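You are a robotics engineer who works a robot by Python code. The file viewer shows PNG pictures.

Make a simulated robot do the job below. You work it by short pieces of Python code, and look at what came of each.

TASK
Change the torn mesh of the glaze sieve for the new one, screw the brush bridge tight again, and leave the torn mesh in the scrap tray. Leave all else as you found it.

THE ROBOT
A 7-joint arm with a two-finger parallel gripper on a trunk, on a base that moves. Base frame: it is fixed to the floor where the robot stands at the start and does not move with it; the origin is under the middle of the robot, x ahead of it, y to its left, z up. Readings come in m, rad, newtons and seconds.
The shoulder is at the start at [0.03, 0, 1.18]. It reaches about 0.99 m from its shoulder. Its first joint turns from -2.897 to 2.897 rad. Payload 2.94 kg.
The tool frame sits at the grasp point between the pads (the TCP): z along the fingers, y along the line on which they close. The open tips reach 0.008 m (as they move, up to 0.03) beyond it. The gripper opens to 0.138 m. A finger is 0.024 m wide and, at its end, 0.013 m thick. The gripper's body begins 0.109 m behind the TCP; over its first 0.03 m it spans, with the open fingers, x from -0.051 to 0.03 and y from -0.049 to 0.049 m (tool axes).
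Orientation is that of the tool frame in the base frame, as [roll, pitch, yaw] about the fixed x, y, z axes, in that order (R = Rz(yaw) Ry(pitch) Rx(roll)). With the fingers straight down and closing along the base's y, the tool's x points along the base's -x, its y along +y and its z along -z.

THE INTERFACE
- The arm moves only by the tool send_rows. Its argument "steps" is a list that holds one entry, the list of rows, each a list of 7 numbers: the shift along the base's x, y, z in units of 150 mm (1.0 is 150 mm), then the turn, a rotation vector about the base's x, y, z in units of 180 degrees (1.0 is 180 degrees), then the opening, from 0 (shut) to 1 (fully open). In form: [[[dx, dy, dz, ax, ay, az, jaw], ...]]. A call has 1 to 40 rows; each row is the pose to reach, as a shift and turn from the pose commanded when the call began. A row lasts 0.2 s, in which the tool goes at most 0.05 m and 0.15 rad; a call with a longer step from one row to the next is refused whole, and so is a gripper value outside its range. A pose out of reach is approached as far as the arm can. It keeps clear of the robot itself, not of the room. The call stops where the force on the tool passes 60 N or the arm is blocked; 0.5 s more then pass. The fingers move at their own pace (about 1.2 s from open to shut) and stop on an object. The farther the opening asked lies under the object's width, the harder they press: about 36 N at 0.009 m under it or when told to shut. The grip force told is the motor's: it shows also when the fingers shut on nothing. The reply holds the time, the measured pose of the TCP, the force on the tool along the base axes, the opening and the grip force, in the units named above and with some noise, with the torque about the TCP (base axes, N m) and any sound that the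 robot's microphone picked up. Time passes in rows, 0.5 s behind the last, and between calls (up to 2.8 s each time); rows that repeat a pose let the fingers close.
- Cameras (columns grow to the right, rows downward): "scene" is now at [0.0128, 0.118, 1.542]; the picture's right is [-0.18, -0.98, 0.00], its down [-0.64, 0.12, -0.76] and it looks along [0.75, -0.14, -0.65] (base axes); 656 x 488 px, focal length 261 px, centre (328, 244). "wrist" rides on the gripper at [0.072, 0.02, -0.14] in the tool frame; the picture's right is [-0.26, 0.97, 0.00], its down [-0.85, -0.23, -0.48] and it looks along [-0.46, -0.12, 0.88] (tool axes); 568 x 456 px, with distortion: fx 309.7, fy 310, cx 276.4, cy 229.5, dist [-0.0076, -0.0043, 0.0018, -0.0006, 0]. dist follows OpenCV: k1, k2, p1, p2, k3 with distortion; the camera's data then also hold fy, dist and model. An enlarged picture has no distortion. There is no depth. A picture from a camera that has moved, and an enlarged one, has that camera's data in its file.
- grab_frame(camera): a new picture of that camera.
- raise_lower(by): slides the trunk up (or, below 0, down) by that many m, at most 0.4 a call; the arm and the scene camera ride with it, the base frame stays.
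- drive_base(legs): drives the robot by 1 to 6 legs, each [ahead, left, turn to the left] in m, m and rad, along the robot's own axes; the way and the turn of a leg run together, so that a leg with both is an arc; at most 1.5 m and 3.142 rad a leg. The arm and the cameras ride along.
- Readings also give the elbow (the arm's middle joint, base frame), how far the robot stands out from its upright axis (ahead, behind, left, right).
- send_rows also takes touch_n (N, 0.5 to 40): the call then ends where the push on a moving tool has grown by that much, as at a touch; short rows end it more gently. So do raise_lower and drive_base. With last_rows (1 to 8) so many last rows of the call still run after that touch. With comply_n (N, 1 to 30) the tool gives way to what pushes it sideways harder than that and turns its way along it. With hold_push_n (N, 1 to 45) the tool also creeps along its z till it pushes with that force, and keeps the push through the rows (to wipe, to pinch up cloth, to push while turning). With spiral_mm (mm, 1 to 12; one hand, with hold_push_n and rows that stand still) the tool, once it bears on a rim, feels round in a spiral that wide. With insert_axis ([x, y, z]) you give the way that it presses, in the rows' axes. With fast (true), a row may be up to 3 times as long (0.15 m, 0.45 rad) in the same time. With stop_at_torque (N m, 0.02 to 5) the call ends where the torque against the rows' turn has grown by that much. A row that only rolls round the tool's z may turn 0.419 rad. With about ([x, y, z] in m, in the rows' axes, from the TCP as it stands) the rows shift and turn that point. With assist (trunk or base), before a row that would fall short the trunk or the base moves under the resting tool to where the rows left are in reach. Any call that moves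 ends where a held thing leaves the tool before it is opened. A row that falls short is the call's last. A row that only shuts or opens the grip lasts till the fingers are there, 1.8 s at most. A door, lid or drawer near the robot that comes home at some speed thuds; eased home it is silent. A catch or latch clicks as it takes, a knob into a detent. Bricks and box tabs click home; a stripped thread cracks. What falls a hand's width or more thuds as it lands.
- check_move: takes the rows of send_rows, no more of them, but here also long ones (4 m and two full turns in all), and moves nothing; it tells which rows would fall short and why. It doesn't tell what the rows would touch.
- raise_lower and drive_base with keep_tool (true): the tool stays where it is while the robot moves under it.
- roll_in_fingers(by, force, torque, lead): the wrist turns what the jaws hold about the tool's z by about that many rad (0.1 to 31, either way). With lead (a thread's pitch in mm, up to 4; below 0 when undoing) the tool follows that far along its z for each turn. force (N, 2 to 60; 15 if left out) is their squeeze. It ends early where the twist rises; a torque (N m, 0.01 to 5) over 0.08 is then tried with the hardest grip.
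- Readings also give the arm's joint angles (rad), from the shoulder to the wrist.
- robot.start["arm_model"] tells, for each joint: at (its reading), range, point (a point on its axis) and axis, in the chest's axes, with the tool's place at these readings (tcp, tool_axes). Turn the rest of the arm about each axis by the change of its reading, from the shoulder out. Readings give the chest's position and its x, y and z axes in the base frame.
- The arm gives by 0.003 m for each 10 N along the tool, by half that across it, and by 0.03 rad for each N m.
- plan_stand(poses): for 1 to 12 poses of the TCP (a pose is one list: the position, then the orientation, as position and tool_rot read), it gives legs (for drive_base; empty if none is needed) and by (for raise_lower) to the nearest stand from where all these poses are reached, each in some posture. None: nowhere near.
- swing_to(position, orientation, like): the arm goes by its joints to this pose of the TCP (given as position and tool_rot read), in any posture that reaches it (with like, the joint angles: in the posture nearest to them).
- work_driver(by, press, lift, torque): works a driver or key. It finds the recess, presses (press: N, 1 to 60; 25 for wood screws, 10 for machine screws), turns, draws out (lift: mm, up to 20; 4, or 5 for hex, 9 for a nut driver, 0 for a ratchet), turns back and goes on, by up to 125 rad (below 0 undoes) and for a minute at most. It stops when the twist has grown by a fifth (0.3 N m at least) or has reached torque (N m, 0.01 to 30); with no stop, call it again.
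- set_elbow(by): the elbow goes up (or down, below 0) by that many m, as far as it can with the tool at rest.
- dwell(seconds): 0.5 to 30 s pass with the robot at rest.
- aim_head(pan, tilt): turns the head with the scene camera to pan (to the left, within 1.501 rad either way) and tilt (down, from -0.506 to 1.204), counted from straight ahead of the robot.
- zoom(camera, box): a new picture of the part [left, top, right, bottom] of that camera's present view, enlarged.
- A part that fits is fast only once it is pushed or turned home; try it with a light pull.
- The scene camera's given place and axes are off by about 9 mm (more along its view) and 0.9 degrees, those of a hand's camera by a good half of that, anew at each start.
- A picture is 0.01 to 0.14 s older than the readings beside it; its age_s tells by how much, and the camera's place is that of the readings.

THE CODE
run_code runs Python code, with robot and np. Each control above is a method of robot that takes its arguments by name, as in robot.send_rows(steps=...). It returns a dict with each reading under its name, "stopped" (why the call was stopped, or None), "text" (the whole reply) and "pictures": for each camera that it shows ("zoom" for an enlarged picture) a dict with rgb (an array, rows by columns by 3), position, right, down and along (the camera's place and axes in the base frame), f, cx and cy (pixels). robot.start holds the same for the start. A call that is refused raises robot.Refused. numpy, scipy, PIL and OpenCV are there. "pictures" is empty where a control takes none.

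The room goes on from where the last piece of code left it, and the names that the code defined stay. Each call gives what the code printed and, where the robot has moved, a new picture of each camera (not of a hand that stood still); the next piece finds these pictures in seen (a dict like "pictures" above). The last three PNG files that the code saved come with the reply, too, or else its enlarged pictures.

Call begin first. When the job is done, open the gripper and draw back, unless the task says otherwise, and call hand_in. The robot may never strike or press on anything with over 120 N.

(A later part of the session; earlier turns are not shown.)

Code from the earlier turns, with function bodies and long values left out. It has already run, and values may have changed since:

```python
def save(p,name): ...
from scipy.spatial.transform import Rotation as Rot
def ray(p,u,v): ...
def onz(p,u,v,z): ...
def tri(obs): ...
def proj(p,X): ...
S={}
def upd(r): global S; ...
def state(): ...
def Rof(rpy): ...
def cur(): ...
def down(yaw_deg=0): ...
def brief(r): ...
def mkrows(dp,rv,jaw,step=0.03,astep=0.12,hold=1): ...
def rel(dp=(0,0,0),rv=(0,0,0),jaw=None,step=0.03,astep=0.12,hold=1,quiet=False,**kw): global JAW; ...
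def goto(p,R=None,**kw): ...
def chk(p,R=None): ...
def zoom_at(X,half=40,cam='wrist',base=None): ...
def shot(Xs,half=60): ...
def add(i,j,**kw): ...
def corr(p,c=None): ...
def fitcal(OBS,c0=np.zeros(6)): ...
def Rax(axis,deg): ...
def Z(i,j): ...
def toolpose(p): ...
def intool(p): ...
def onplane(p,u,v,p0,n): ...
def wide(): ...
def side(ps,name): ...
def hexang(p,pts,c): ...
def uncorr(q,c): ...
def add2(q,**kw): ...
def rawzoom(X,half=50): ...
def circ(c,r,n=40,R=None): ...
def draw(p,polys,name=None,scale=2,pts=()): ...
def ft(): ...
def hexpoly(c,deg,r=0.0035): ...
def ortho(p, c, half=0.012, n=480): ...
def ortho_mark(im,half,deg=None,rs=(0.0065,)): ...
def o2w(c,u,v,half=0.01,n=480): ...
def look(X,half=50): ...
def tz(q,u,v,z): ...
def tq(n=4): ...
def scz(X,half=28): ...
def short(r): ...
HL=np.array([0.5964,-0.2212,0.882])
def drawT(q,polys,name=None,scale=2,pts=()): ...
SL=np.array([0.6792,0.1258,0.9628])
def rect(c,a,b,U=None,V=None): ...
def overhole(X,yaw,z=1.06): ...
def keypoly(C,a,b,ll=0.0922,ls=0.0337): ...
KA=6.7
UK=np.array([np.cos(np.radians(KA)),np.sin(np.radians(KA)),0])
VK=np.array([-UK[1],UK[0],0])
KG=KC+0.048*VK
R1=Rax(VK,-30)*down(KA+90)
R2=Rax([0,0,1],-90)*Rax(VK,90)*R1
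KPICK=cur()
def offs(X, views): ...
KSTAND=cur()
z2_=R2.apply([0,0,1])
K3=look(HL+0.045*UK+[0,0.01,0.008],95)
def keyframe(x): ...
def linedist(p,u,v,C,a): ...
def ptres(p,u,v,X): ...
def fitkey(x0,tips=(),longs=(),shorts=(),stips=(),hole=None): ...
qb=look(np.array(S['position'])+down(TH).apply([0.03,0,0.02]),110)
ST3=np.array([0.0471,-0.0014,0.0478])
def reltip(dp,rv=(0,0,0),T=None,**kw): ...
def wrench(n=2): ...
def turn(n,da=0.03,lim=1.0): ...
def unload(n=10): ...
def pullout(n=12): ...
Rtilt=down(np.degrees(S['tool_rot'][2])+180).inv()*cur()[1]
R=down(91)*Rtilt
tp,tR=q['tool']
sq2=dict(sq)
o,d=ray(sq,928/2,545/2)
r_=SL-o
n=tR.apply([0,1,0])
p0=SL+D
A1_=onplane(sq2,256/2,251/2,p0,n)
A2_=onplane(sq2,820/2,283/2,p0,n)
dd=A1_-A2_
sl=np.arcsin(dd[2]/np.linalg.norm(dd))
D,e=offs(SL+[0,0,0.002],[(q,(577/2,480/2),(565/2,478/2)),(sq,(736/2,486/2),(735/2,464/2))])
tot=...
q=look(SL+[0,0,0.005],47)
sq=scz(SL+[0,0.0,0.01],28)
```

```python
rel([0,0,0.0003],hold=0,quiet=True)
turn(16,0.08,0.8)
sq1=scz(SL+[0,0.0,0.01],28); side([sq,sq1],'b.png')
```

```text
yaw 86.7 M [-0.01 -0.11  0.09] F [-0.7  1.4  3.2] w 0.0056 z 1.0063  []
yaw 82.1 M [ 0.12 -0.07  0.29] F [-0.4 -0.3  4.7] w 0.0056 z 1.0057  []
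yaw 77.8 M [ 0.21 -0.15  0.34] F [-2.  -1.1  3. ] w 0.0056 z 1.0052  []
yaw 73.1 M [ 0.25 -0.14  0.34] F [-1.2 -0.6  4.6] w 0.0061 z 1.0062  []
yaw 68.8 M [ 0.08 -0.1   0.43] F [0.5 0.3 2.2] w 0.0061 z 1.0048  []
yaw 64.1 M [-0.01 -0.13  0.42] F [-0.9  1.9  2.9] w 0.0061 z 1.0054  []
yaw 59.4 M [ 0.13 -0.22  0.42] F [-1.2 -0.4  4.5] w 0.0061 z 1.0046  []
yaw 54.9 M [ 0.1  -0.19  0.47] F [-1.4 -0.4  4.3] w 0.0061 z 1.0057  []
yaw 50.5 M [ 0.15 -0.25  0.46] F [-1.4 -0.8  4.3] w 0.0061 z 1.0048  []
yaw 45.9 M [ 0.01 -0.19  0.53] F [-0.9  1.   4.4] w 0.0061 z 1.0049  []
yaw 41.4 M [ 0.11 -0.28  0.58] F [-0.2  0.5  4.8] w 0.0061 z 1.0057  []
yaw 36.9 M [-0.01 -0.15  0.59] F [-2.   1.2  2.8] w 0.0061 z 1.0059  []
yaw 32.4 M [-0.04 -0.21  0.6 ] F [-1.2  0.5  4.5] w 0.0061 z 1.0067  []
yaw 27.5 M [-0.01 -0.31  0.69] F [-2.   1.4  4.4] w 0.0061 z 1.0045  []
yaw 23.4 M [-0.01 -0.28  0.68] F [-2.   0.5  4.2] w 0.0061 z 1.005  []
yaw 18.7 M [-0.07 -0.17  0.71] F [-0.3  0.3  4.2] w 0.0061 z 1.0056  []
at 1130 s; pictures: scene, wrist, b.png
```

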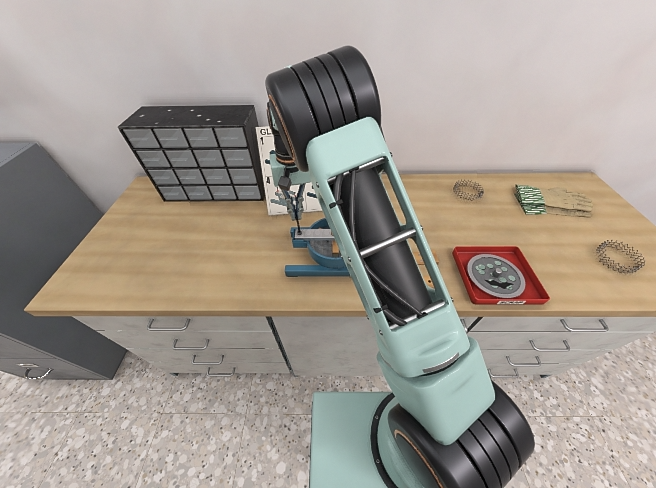

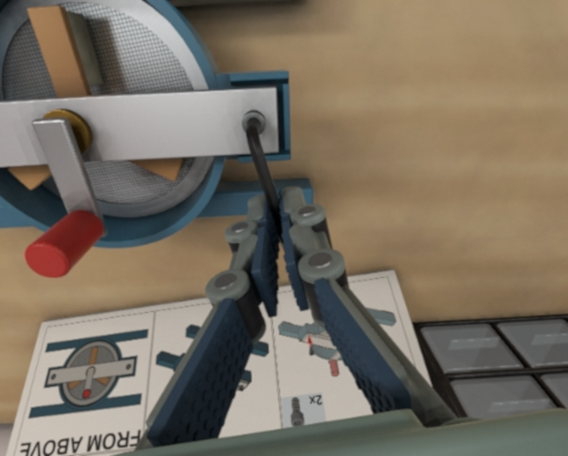

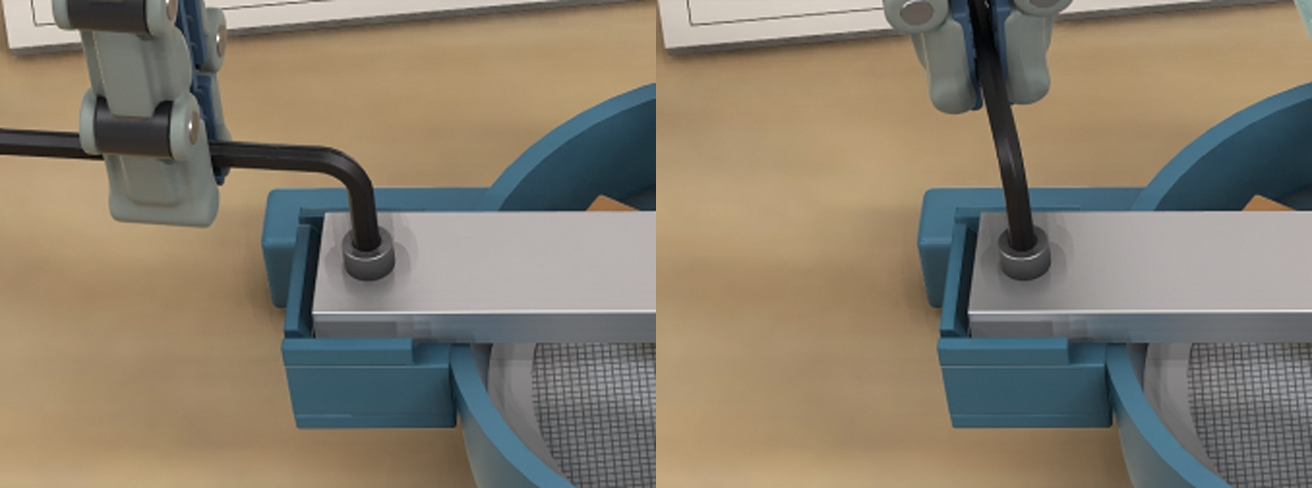

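```python
turn(14,0.045,1.1)
sq1=scz(SL+[0,0.0,0.01],28); side([sq,sq1],'b.png')
```

```text
yaw 16.1 M [ 0.03 -0.31  0.7 ] F [-1.8  0.1  4.7] w 0.0061 z 1.0041  []
yaw 13.6 M [ 0.06 -0.24  0.67] F [-0.2  1.   4.4] w 0.0065 z 1.0059  []
yaw 11.1 M [-0.09 -0.08  0.78] F [-0.   0.5  4.7] w 0.0065 z 1.0056  []
yaw 8.5 M [-0.09 -0.15  0.78] F [ 0.3 -0.5  4.9] w 0.0065 z 1.0045  []
yaw 5.9 M [-0.14 -0.15  0.81] F [-0.   1.1  4.8] w 0.0065 z 1.0051  []
yaw 3.7 M [-0.06 -0.21  0.83] F [-0.5  0.8  4.5] w 0.0065 z 1.0067  []
yaw 0.8 M [-0.13 -0.05  0.84] F [0.3 1.6 2.5] w 0.0065 z 1.0044  []
yaw 358.6 M [-0.1   0.    0.82] F [1.1 0.9 2.8] w 0.0065 z 1.0039  []
yaw 355.6 M [-0.09 -0.03  0.91] F [1.1 2.1 2.6] w 0.0065 z 1.0059  []
yaw 353.5 M [-0.11 -0.13  0.92] F [0.8 0.6 4.7] w 0.0065 z 1.0041  []
yaw 350.7 M [-0.1  -0.05  0.92] F [0.7 1.1 4.2] w 0.0065 z 1.0051  []
yaw 348.2 M [-0.19  0.01  1.12] F [2.2 4.  4.4] w 0.0072 z 1.0046  []
at 1154 s; pictures: scene, wrist, b.png
```

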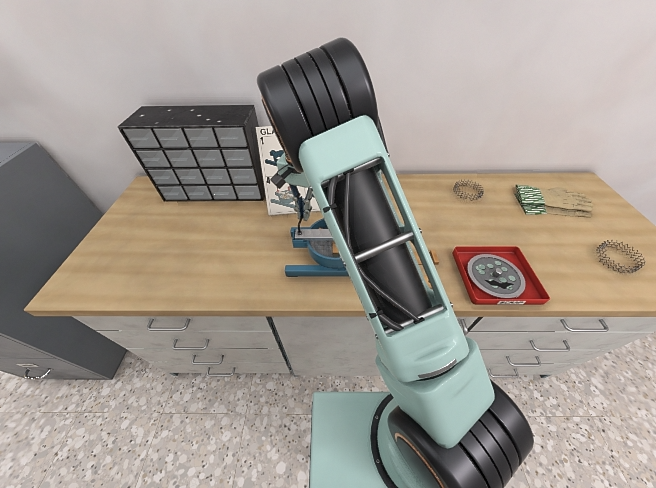

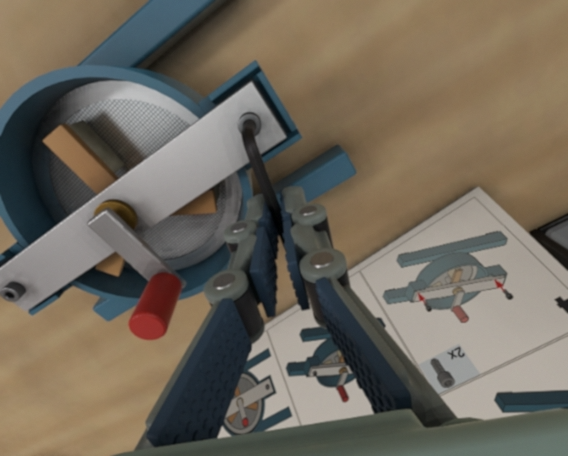

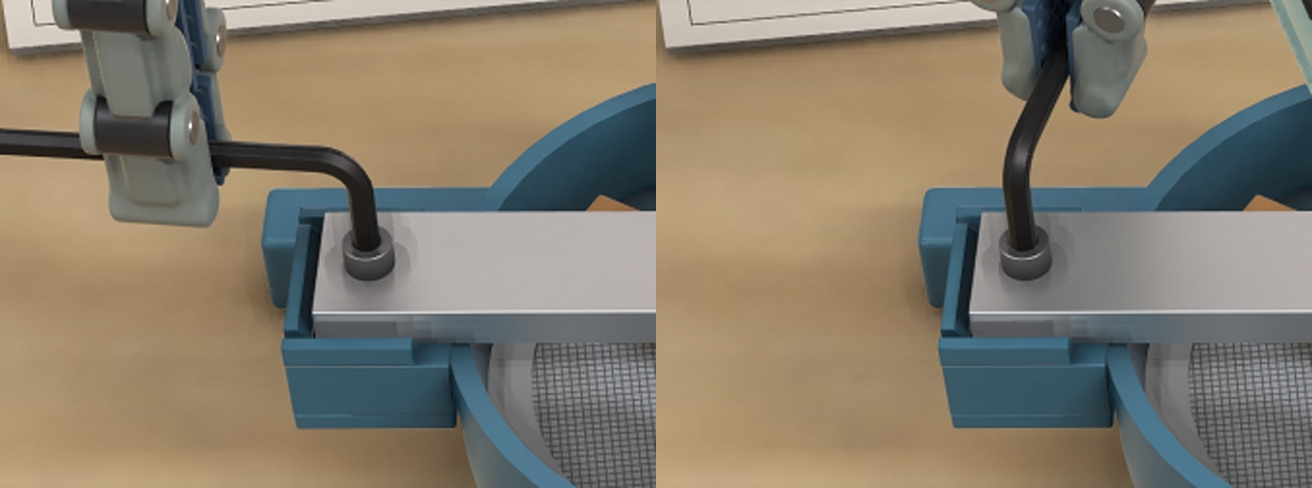

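```python
turn(1,0.022,1.1)
F,M=unload()
reltip([F[0]*0.0002,F[1]*0.0002,0.0005],[0,0,0.025],hold=1,quiet=True); F,M,y=wrench(); print(F,M.round(2),y)
pullout(13)
q=look(SL+[0,0,0.005],47); sq1=scz(SL+[0,0.0,0.01],28); side([q,sq1],'b.png')
```

```text
yaw 347.1 M [-0.26 -0.01  1.21] F [2.  6.  4.2] w 0.0075 z 1.0046  []
yaw 348.2 M [-0.21 -0.07  1.1 ] F [2.  4.1 3.9] w 0.0073
yaw 349.4 M [-0.13 -0.06  1.01] F [0.1 1.7 4.4] w 0.0069
yaw 350.3 M [-0.17 -0.03  0.96] F [0.9 2.4 2.6] w 0.0067
yaw 351.0 M [-0.15 -0.01  0.69] F [0.7 1.  2.6] w 0.0062
yaw 351.8 M [-0.05 -0.22  0.38] F [-0.9 -1.1  3.2] w 0.0062
yaw 352.5 M [ 0.02 -0.06  0.11] F [-1.2 -2.   2.8] w 0.0056
yaw 353.4 M [-0.01 -0.05  0.07] F [ 0.9 -1.3  3.2] w 0.0056
[-1.  -2.6  1.3] [ 0.01 -0.01 -0.01] 354.80942329441416
[0.7263, 0.1226, 1.0045] [-0.9 -2.4  1.1] [ 0.03 -0.01  0.04]
[0.7262, 0.1226, 1.0046] [-1.  -2.5 -0.9] [0.04 0.04 0.01]
[0.7263, 0.1229, 1.0074] [-0.4 -2.1 -1.4] [ 0.01 -0.01 -0.02]
[0.7271, 0.1225, 1.0082] [-1.2 -2.6 -1.5] [0.01 0.04 0.02]
[0.7268, 0.1237, 1.0086] [-0.1 -0.2 -0.1] [ 0.01 -0.02  0.  ]
[0.7277, 0.1233, 1.0107] [ 0.   0.1 -0.1] [0.01 0.   0.  ]
[0.7264, 0.1222, 1.0107] [ 0.1 -0.   0.1] [ 0.04  0.01 -0.03]
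[0.7264, 0.1226, 1.011] [-0.2  0.2 -0.5] [-0.02  0.03 -0.02]
[0.7274, 0.1237, 1.0138] [-0.2 -0.1 -0.3] [-0.01 -0.02  0.  ]
[0.7284, 0.1225, 1.0133] [ 0.3 -0.1 -0.1] [-0.02  0.01  0.02]
[0.7268, 0.1238, 1.0166] [ 0.1 -0.1 -0.2] [ 0.02  0.03 -0.  ]
[0.7277, 0.1236, 1.0163] [ 0.1  0.  -0.2] [-0.04 -0.02 -0.02]
[0.7282, 0.1241, 1.018] [ 0.1 -0.1 -0.4] [-0.01  0.01 -0.  ]
at 1182 s; pictures: scene, wrist, b.png
```

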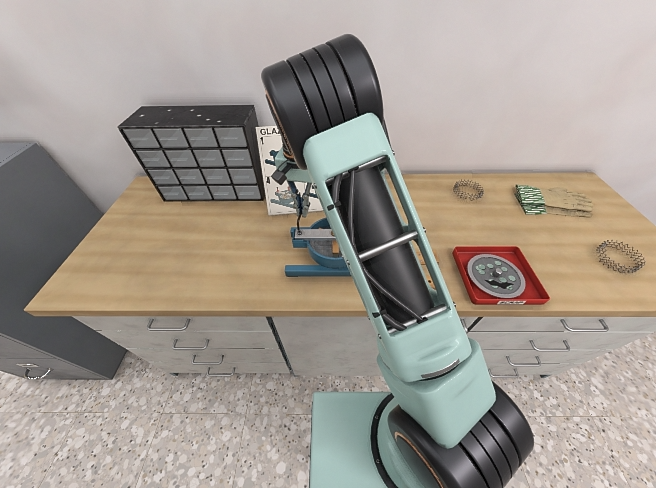

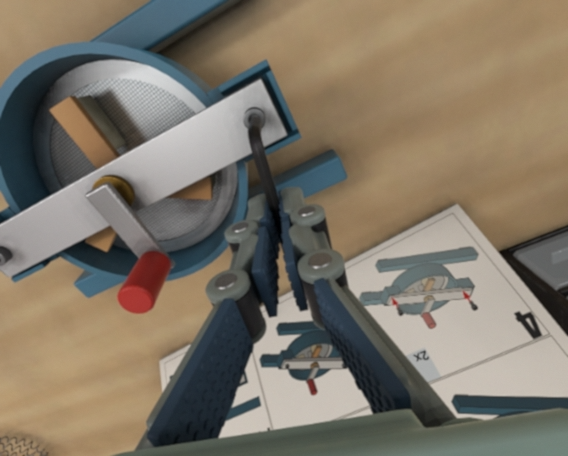

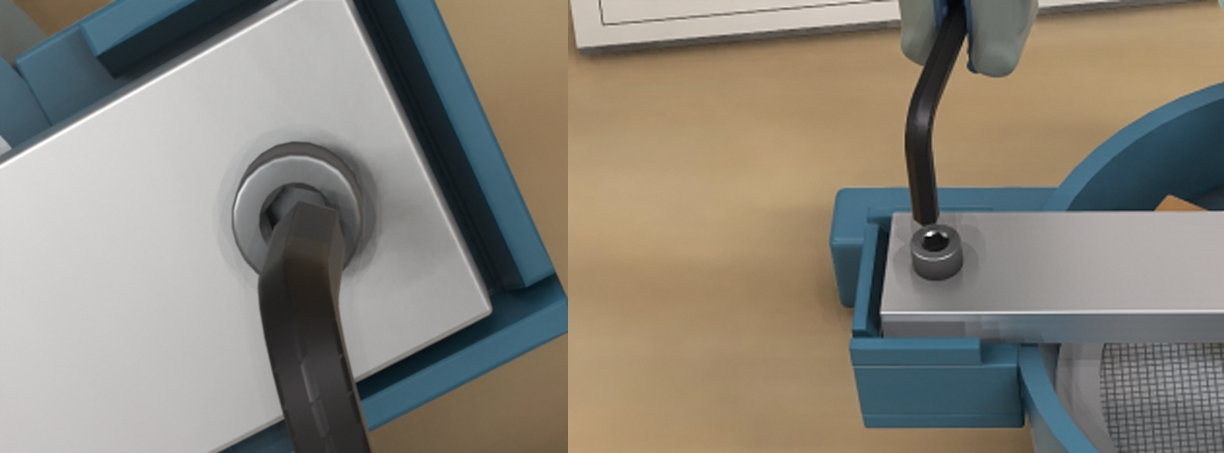

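```python
rel([0,0,0.08],step=0.02)
R=down(KA)*Rtilt
goto(np.r_[HL[0],-0.05,1.045]-R.apply(ST3),R)
goto(HL+[0,0,0.12]-R.apply(ST3),R)
goto(HL+[0,0,0.010]-R.apply(ST3),R,step=0.02); state()
q=look(HL+[0,0,0.008],50); sq=scz(HL+[0,0.0,0.01],28)
draw(q,[circ(HL,0.0047)],'a.png'); save(sq,'b.png')
```

```text
t 1182.8 pos [0.728, 0.1231, 1.0975] rot [3.115, 0.02, 3.052] F [-0.1, 0.5, 0.2] T [0.0, 0.03, -0.03] w 0.0056 g 34.8 stop None
t 1184.8 pos [0.643, -0.0466, 1.0917] rot [3.116, 0.02, -3.023] F [1.0, -0.3, 0.3] T [-0.03, 0.04, 0.0] w 0.0056 g 34.3 stop None
t 1186.5 pos [0.6411, -0.2149, 1.0518] rot [3.116, 0.02, -3.023] F [0.1, 0.2, 0.7] T [0.0, 0.0, -0.01] w 0.0056 g 34.5 stop None
t 1188.0 pos [0.6415, -0.214, 0.9408] rot [3.114, 0.02, -3.022] F [-0.8, 0.1, -0.3] T [0.03, 0.0, 0.0] w 0.0056 g 34.4 stop None
at 1189 s; pictures: scene, wrist, a.png, b.png
```

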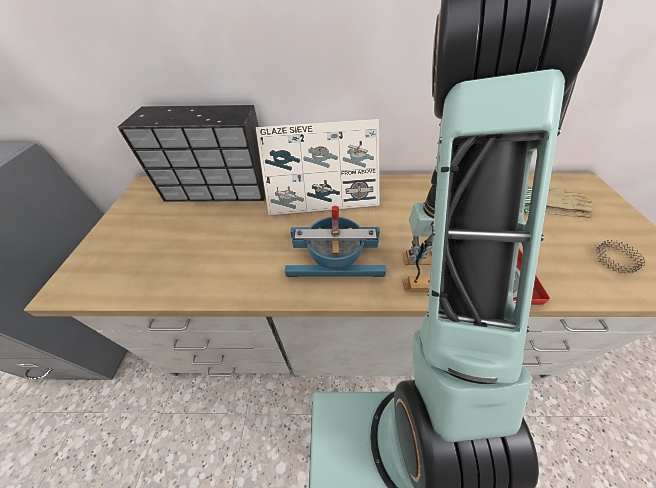

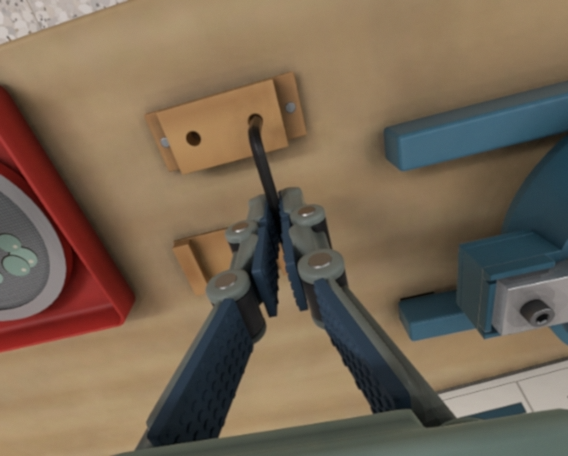

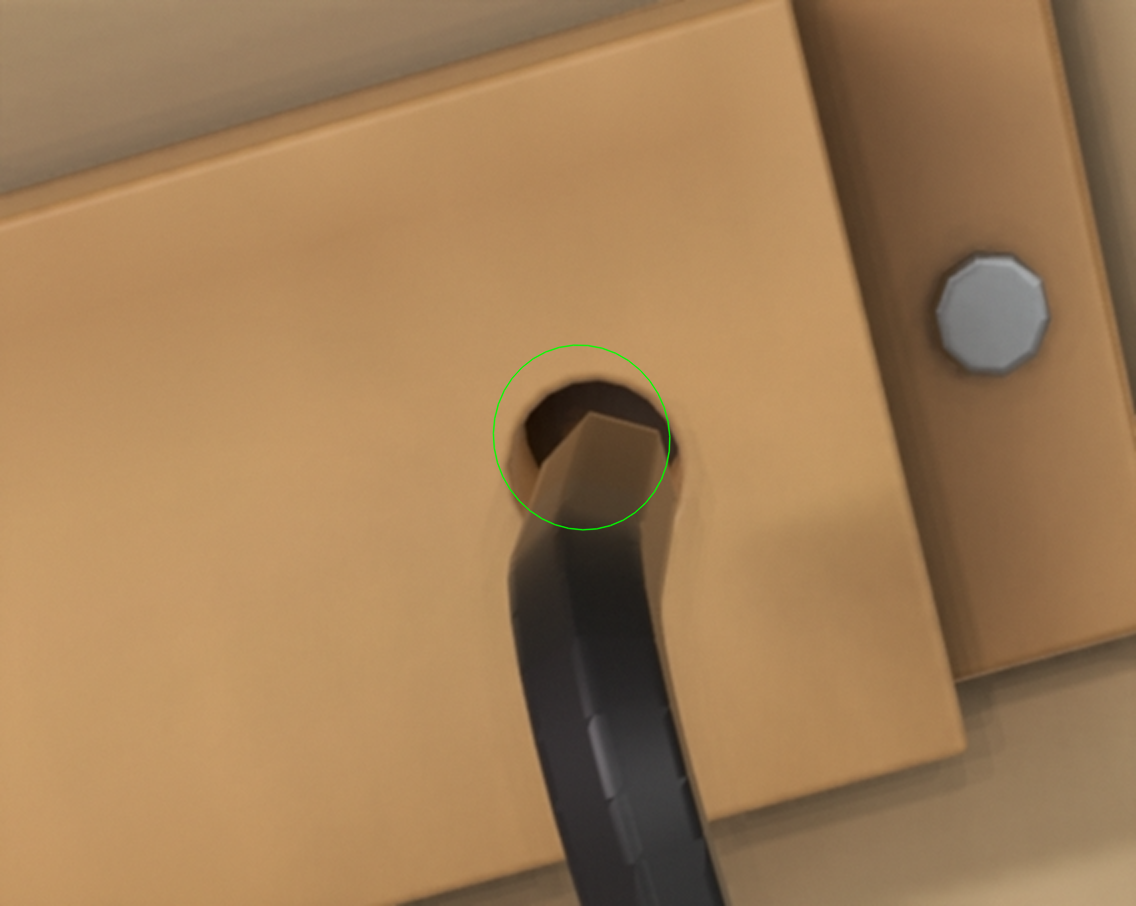

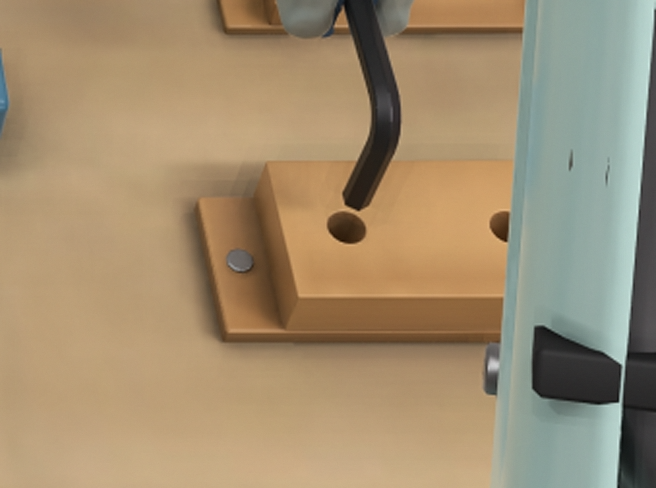

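```python
D,e=offs(HL+[0,0,0.005],[(q,(594/2,470/2),(608/2,478/2)),(sq,(346,227),(357,200))]); print(D,e)
rel([-D[0],-D[1],-(D[2]-0.003)],step=0.003)
rel([0,0,-0.024],step=0.001,hold=0,touch_n=3); print(tq(1))
assert S['position'][2]<0.916
for j in (0.06,0.09,0.15):
    rel(jaw=j,hold=1,quiet=True)
rel([0,0,0.035],step=0.007); rel(jaw=0.25,hold=0); state()
K3=look(HL+0.04*UK+[0,0.0,0.008],105); draw(K3,[],'a.png')
```

```text
[-0.0019  0.0015  0.0152] [-0.5 -0.1 -1.1 -0.5]
t 1189.8 pos [0.6433, -0.2148, 0.9282] rot [3.113, 0.018, -3.023] F [0.5, -0.6, -0.1] T [0.0, 0.0, 0.02] w 0.0056 g 34.5 stop None
t 1191.2 pos [0.6425, -0.2152, 0.9265] rot [3.113, 0.018, -3.022] F [0.1, 0.7, 0.4] T [0.03, 0.07, -0.02] w 0.0056 g 34.4 stop stopped in row 5: the force on the tool changed by as much as was asked; the commanded pose now lies on the row's line, as far along as the tool got
(array([-0.3, -0. ,  0.6]), array([-0.02, -0.01, -0.03]))
Traceback (most recent call last):
  File "code110", line 4, in <module>
    assert S['position'][2]<0.916
           ^^^^^^^^^^^^^^^^^^^^^^
AssertionError
at 1192 s; pictures: scene, wrist
```

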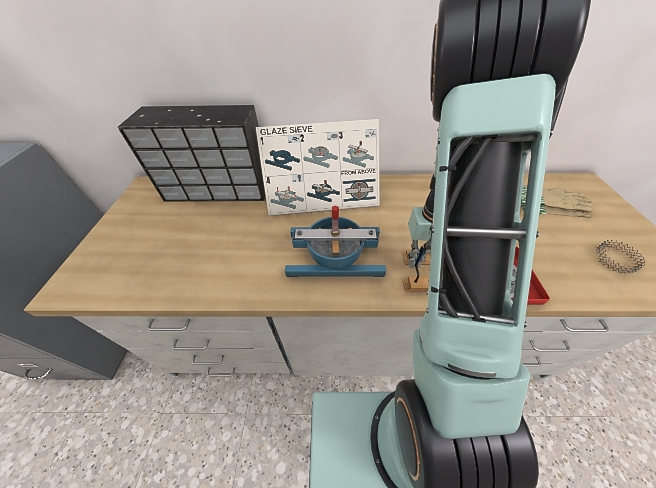

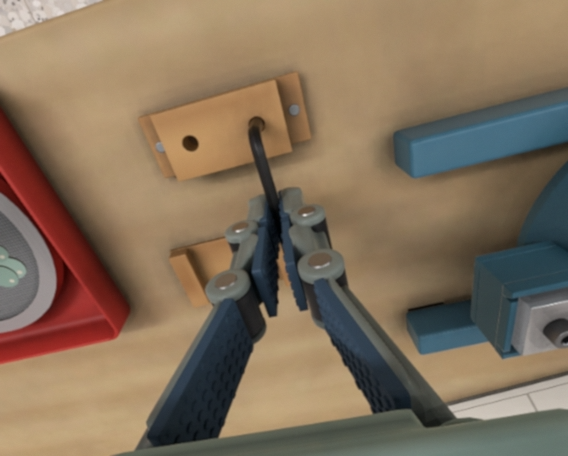

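```python
q=look(HL+[0,0,0.003],47); sq=scz(HL+[0,0.0,0.01],28)
draw(q,[],'a.png'); save(sq,'b.png')
```

```text
at 1192 s; pictures: a.png, b.png
```

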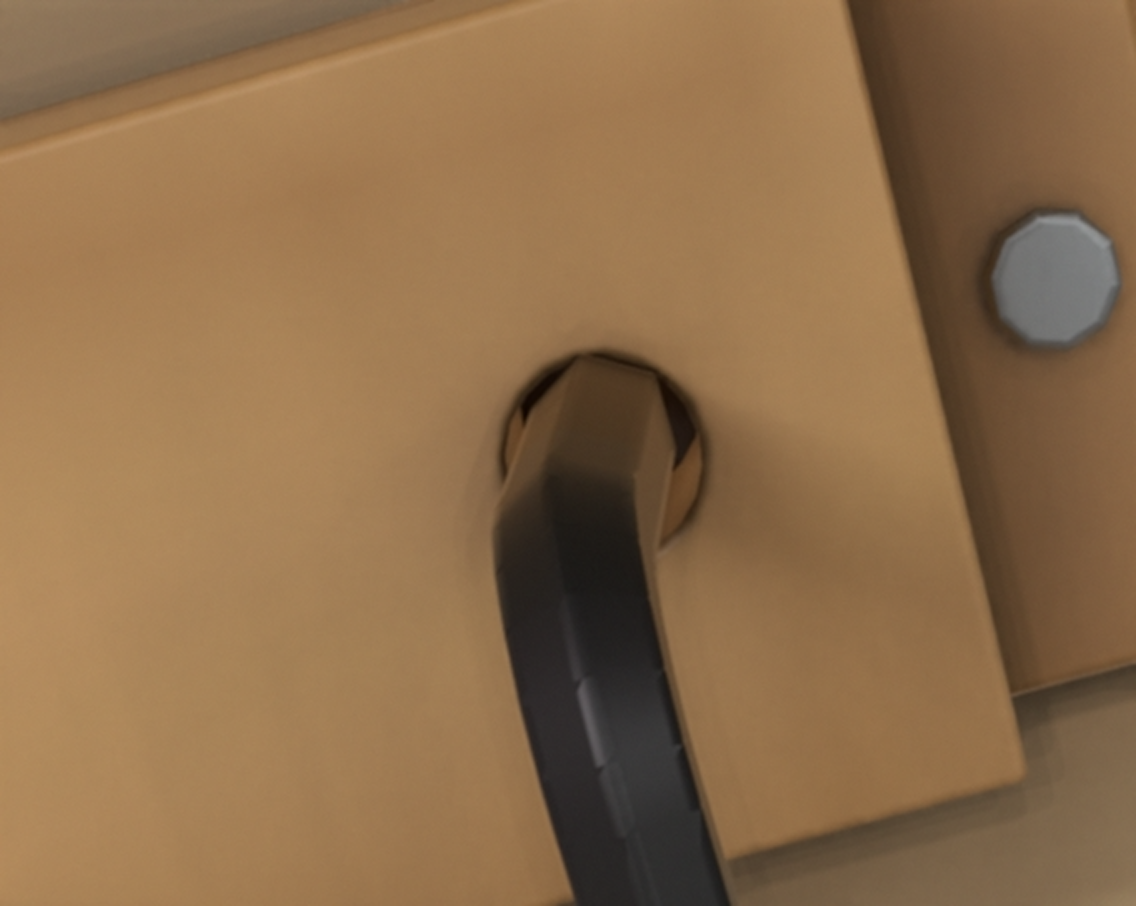

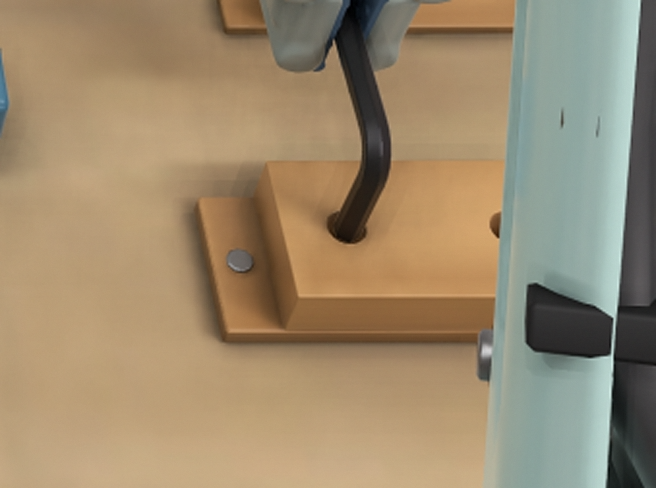

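```python
rel([0.0016,0.0001,0.001],hold=1)
rel([0,0,-0.022],step=0.001,hold=0,touch_n=3); print(tq(1))
assert S['position'][2]<0.914
for j in (0.06,0.09,0.15):
    rel(jaw=j,hold=1,quiet=True)
rel([0,0,0.035],step=0.007); rel(jaw=0.25,hold=0); state()
K3=look(HL+0.04*UK+[0,0.0,0.008],105); draw(K3,[],'a.png')
```

```text
t 1192.2 pos [0.645, -0.2151, 0.9288] rot [3.113, 0.018, -3.022] F [0.0, 0.0, -0.9] T [0.02, 0.02, 0.02] w 0.0056 g 34.4 stop None
t 1196.7 pos [0.6446, -0.216, 0.9113] rot [3.113, 0.018, -3.022] F [0.5, 0.4, 0.7] T [-0.02, 0.04, -0.02] w 0.0056 g 34.7 stop stopped in row 20: the force on the tool changed by as much as was asked; the commanded pose now lies on the row's line, as far along as the tool got
(array([0. , 0.2, 0.8]), array([0.02, 0.01, 0.03]))
t 1200.9 pos [0.6466, -0.2151, 0.947] rot [3.116, 0.016, -3.027] F [-0.4, -0.2, 0.0] T [0.03, -0.02, 0.03] w 0.0205 g 0.2 stop None
t 1201.6 pos [0.6466, -0.2151, 0.9468] rot [3.116, 0.016, -3.027] F [-0.4, 0.1, 0.4] T [0.01, 0.05, 0.02] w 0.0341 g 0.1 stop None
at 1202 s; pictures: scene, wrist, a.png
```

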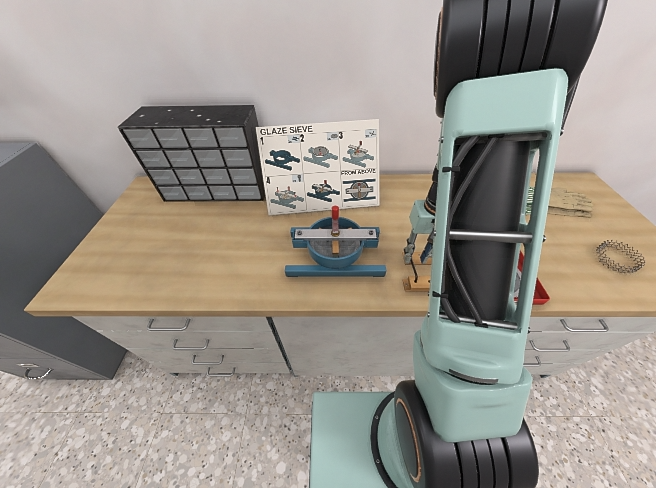

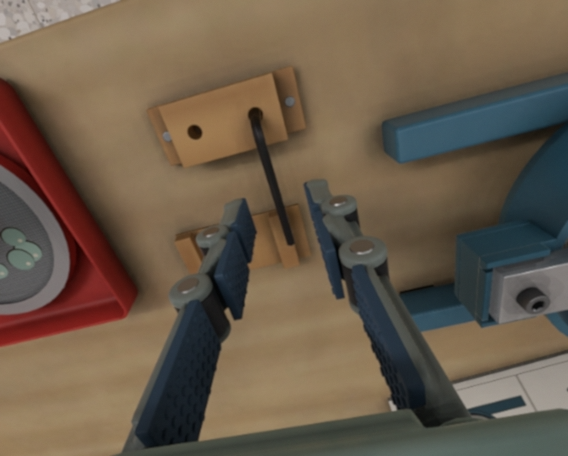

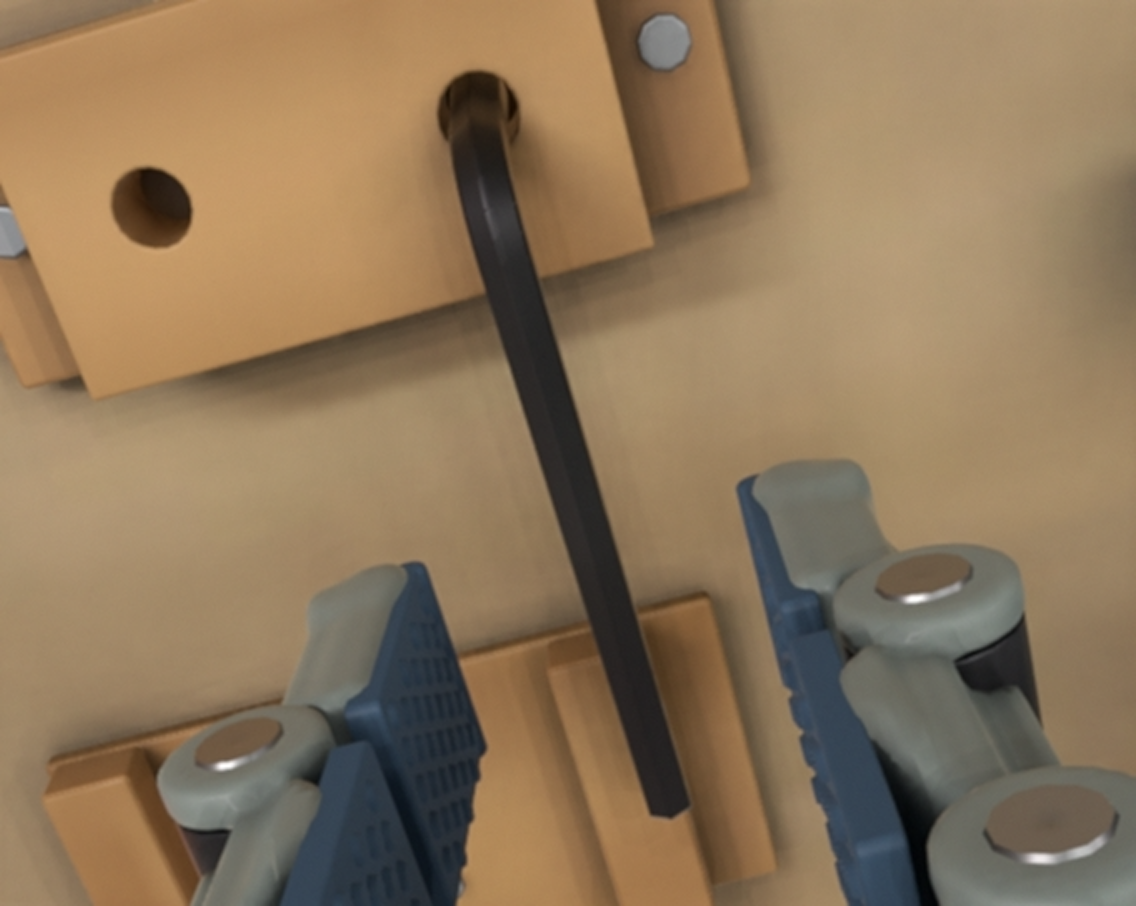

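```python
rel([0,-0.02,0.04])
goto(KSTAND[0]-0.035*z2_+[0,0,0.05],R2,jaw=0.16)
goto(KSTAND[0]-0.035*z2_+[0,0,-0.003],R2,step=0.015,touch_n=4); state()
K2=look(HL+0.045*UK+[0,0,0.008],115); draw(K2,[],'a.png')
```

```text
t 1202.9 pos [0.6454, -0.2353, 0.9874] rot [3.113, 0.017, -3.028] F [-0.4, -0.3, -0.8] T [-0.01, 0.01, 0.04] w 0.0341 g 0.1 stop None
t 1205.3 pos [0.6487, -0.2637, 0.9747] rot [2.098, 0.001, -3.028] F [0.3, -0.3, 0.8] T [-0.01, 0.0, 0.02] w 0.0219 g 0.0 stop None
t 1207.9 pos [0.6464, -0.2647, 0.9218] rot [2.098, 0.001, -3.02] F [0.2, -0.2, 0.5] T [-0.01, 0.03, -0.01] w 0.0219 g 0.1 stop None
at 1208 s; pictures: scene, wrist, a.png
```

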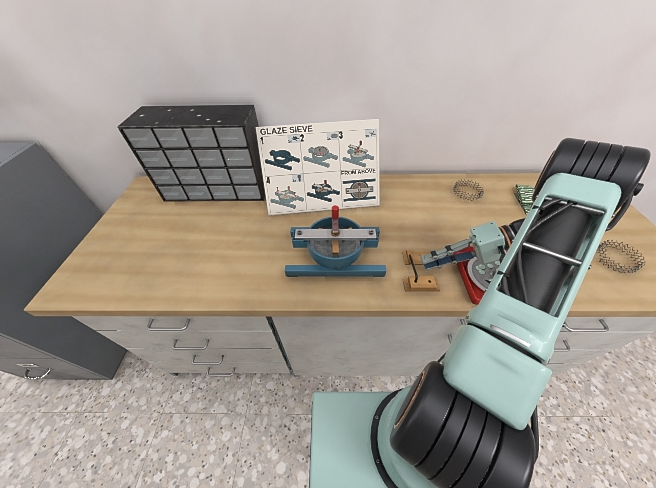

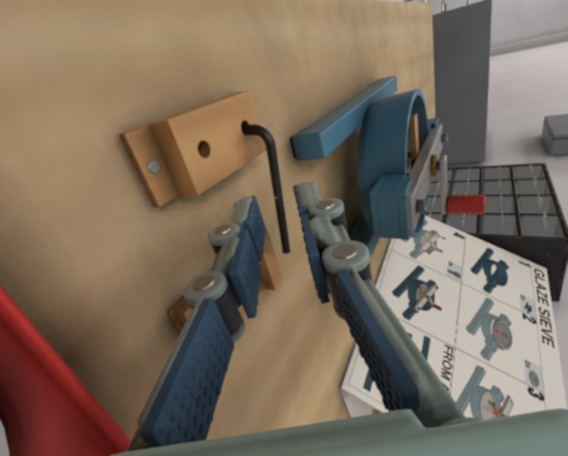

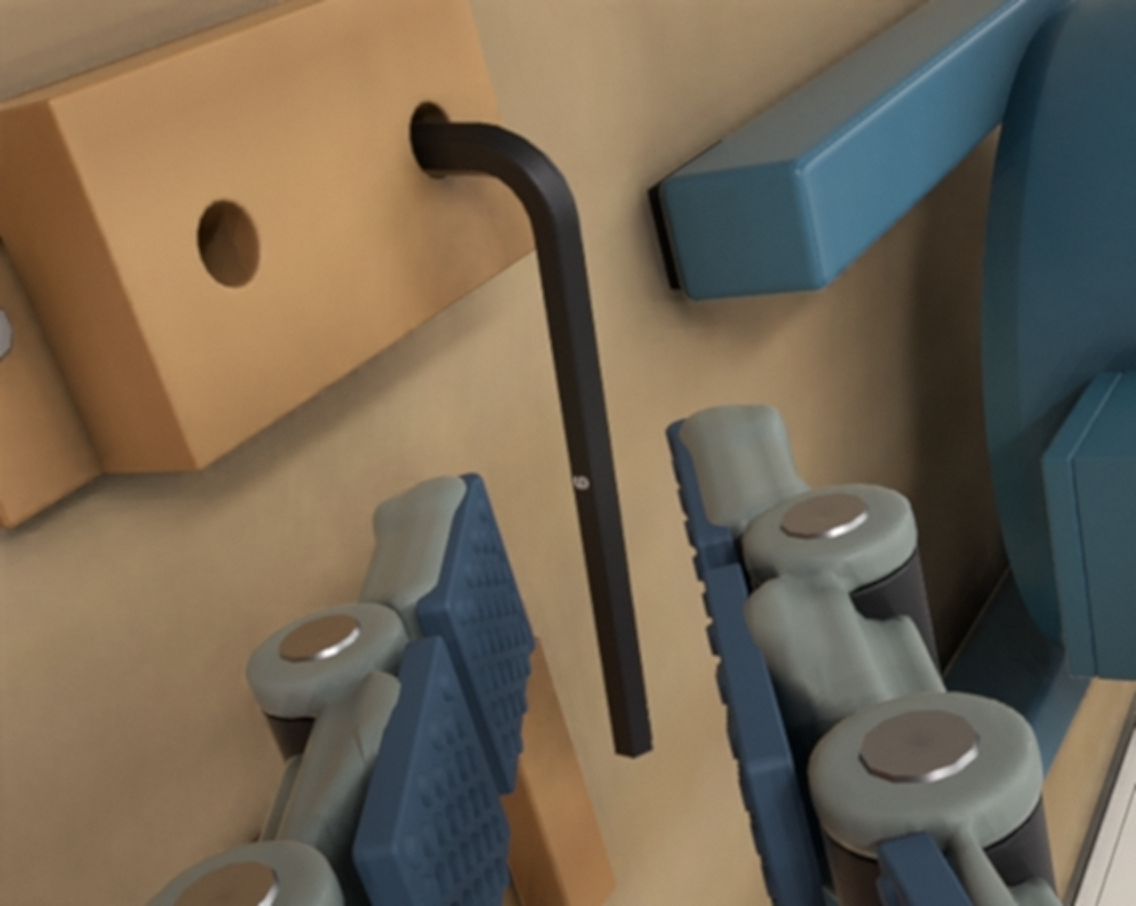

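```python
xk=fitkey([0.599,-0.221,0.897,0.12,0.17,0],tips=[(K3,669/2,803/2),(K2,633/2,745/2)],longs=[(K3,513/2,280/2),(K2,564/2,280/2)],shorts=[(K2,460/2,147/2),(K3,480/2,110/2)],hole=HL)
C,a,b=keyframe(xk)
# same hand-to-key turn as at the pick from the stand
Kstand=np.c_[VK,UK,np.cross(VK,UK)]; Know=np.c_[a,b,np.cross(a,b)]
R4=Rot.from_matrix(Know@Kstand.T)*R1; z4=R4.apply([0,0,1]); print(R4.as_matrix())
G4=C+0.047*a-0.0225*z4
goto(G4-0.02*z4,R4,jaw=0.115,step=0.01,touch_n=4); state()
q=look(C+0.03*a,100); tp,tR=q['tool']; print(tR.inv().apply(C+0.047*a-tp),S['position'],tp)
zz=tR.inv().apply(C+0.047*a-tp)[2]
draw(q,[keypoly(C,a,b),np.array([tp+tR.apply([x,-0.0005,zz]) for x in (0.05,-0.04)])],'a.png')
```

```text
[ 0.5994 -0.2205  0.8989] [6.5038 7.7695 0.1667] [ 0.5  0.1  0.3 -0.1 -0.1 -0.2 -0.1  0.3  0.2 -0.2 -0.1  0.2  0.5  0. ]
[[-0.9844  0.0602 -0.1651]
 [-0.1122  0.5076  0.8543]
 [ 0.1352  0.8595 -0.4929]]
t 1209.5 pos [0.6532, -0.2508, 0.9153] rot [2.092, -0.14, -3.025] F [0.0, 0.4, -0.2] T [-0.01, -0.02, -0.04] w 0.0158 g 0.0 stop None
[ 0.0004 -0.0033  0.0417] [0.653, -0.2509, 0.9154] [ 0.6533 -0.2492  0.9158]
at 1210 s; pictures: scene, wrist, a.png
```

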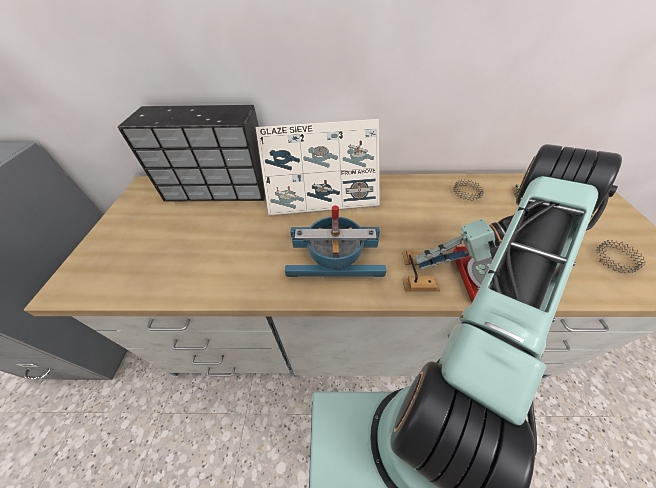

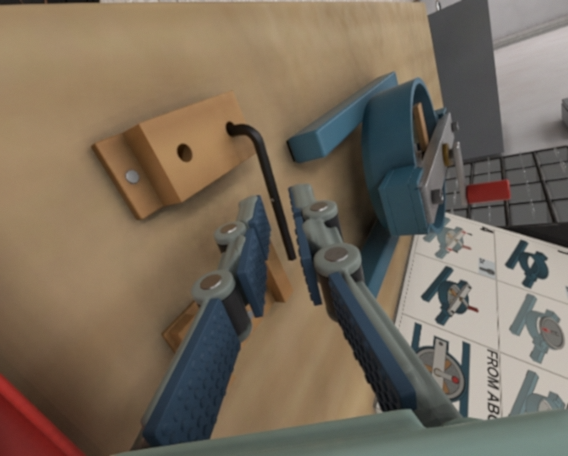

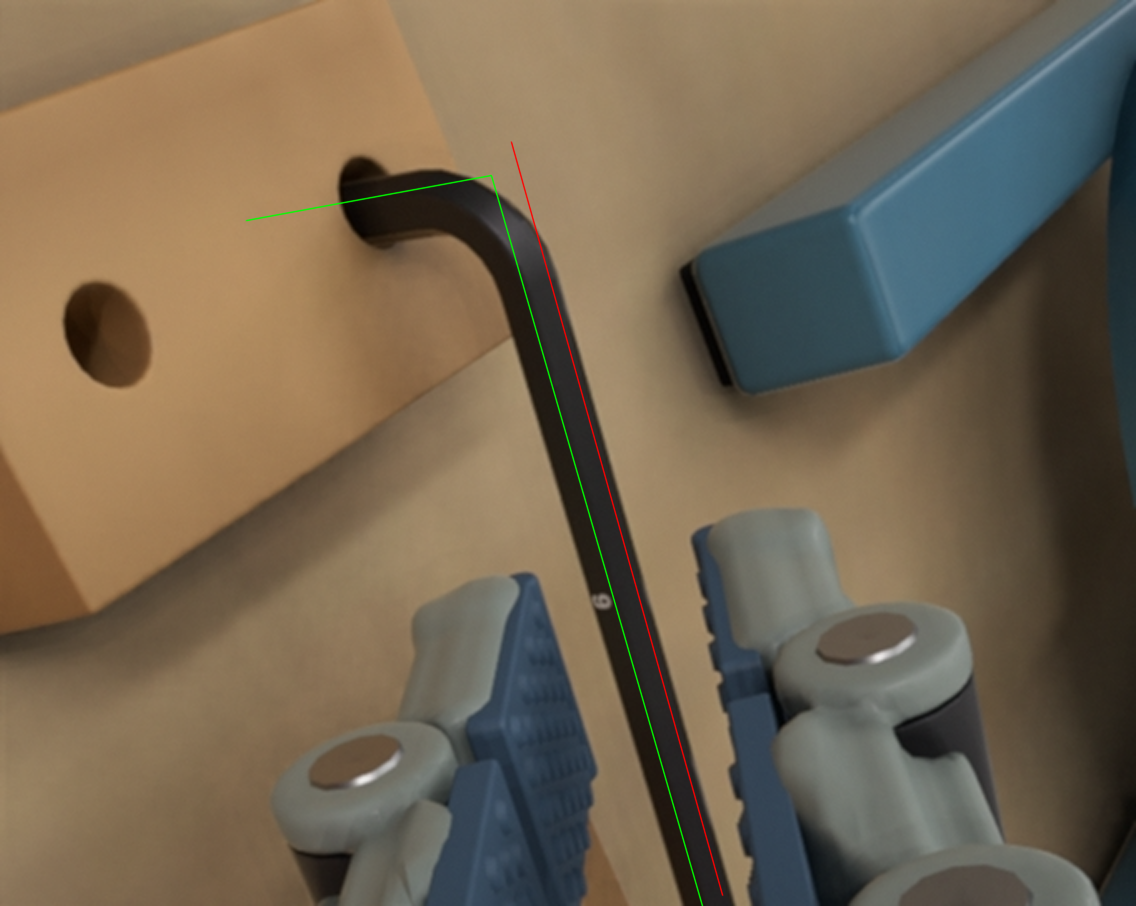

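```python
rel(tR.apply([0,-0.002,0]),hold=1)
rel(tR.apply([0,0,0.0205]),step=0.0015,touch_n=3)
qa=look(C+0.03*a,100)
rel(jaw=0.0,hold=2); print(tq(2))
qb2=look(C+0.03*a,100)
rel([0,0,0.008]-0.018*b,step=0.002,touch_n=4); print(tq(1))
side([qa,qb2],'a.png')
```

```text
t 1210.6 pos [0.6538, -0.2519, 0.9124] rot [2.091, -0.138, -3.026] F [-0.7, 0.2, -0.3] T [-0.02, 0.0, 0.04] w 0.0158 g 0.1 stop None
t 1213.7 pos [0.6507, -0.2351, 0.903] rot [2.091, -0.138, -3.026] F [-0.5, -0.6, 0.4] T [0.0, 0.0, 0.0] w 0.0158 g 0.0 stop None
t 1214.9 pos [0.6501, -0.2345, 0.9033] rot [2.091, -0.14, -3.026] F [-1.8, 0.8, 0.4] T [0.05, 0.06, -0.01] w 0.0063 g 35.3 stop None
(array([-1.6,  0.5,  0.2]), array([ 0.04 ,  0.06 , -0.025]))
t 1218.9 pos [0.6529, -0.2356, 0.9283] rot [2.091, -0.138, -3.026] F [-0.2, -0.3, -0.1] T [-0.04, 0.01, 0.02] w 0.0063 g 35.2 stop None
(array([ 0.1, -0.3, -0. ]), array([-0.02,  0.01,  0.01]))
at 1219 s; pictures: scene, wrist, a.png
```

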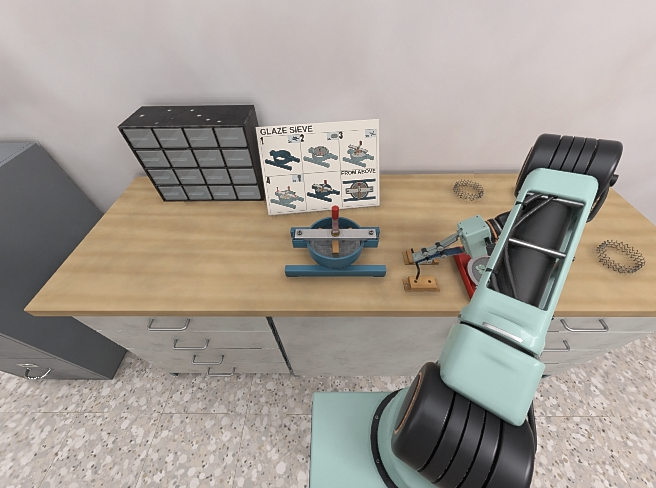

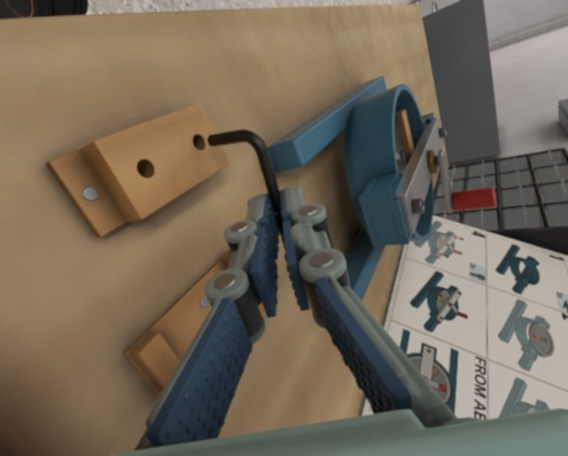

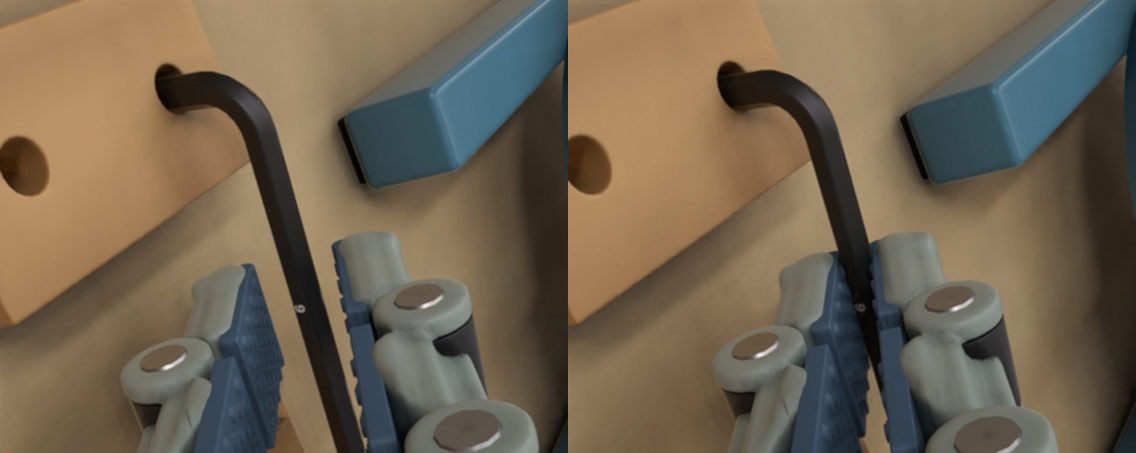

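```python
rel([0,0,0.06])
goto([0.64,-0.25,1.0],down(KA))
goto(KPICK[0]+[0,0,0.08],R1)
goto(KPICK[0]+[0,0,0.008],R1,step=0.015,touch_n=4); state()
q=look(KG-0.015*VK,85); print(q['tool'][0],S['position'],KPICK[0])
side([qb,q],'a.png'); save(scz(KG,28),'b.png')
```

```text
t 1220.4 pos [0.6512, -0.2367, 0.9905] rot [2.089, -0.139, -3.026] F [0.7, -0.9, 0.2] T [0.0, -0.01, 0.0] w 0.0063 g 35.1 stop None
t 1222.8 pos [0.6407, -0.2494, 0.9992] rot [3.139, 0.006, -3.022] F [-0.3, 0.5, 0.2] T [0.0, 0.01, -0.01] w 0.0063 g 34.9 stop None
t 1226.3 pos [0.6742, -0.2499, 0.9751] rot [-2.616, 0.001, -1.458] F [0.4, 0.4, 0.2] T [0.0, -0.02, 0.01] w 0.0063 g 35.2 stop None
t 1229.5 pos [0.6757, -0.2492, 0.908] rot [-2.616, 0.001, -1.459] F [0.9, 0.2, 0.3] T [-0.01, 0.0, 0.02] w 0.0063 g 34.9 stop None
[ 0.6757 -0.2503  0.9086] [0.6758, -0.2492, 0.9082] [ 0.6747 -0.2502  0.8981]
at 1230 s; pictures: scene, wrist, a.png, b.png
```

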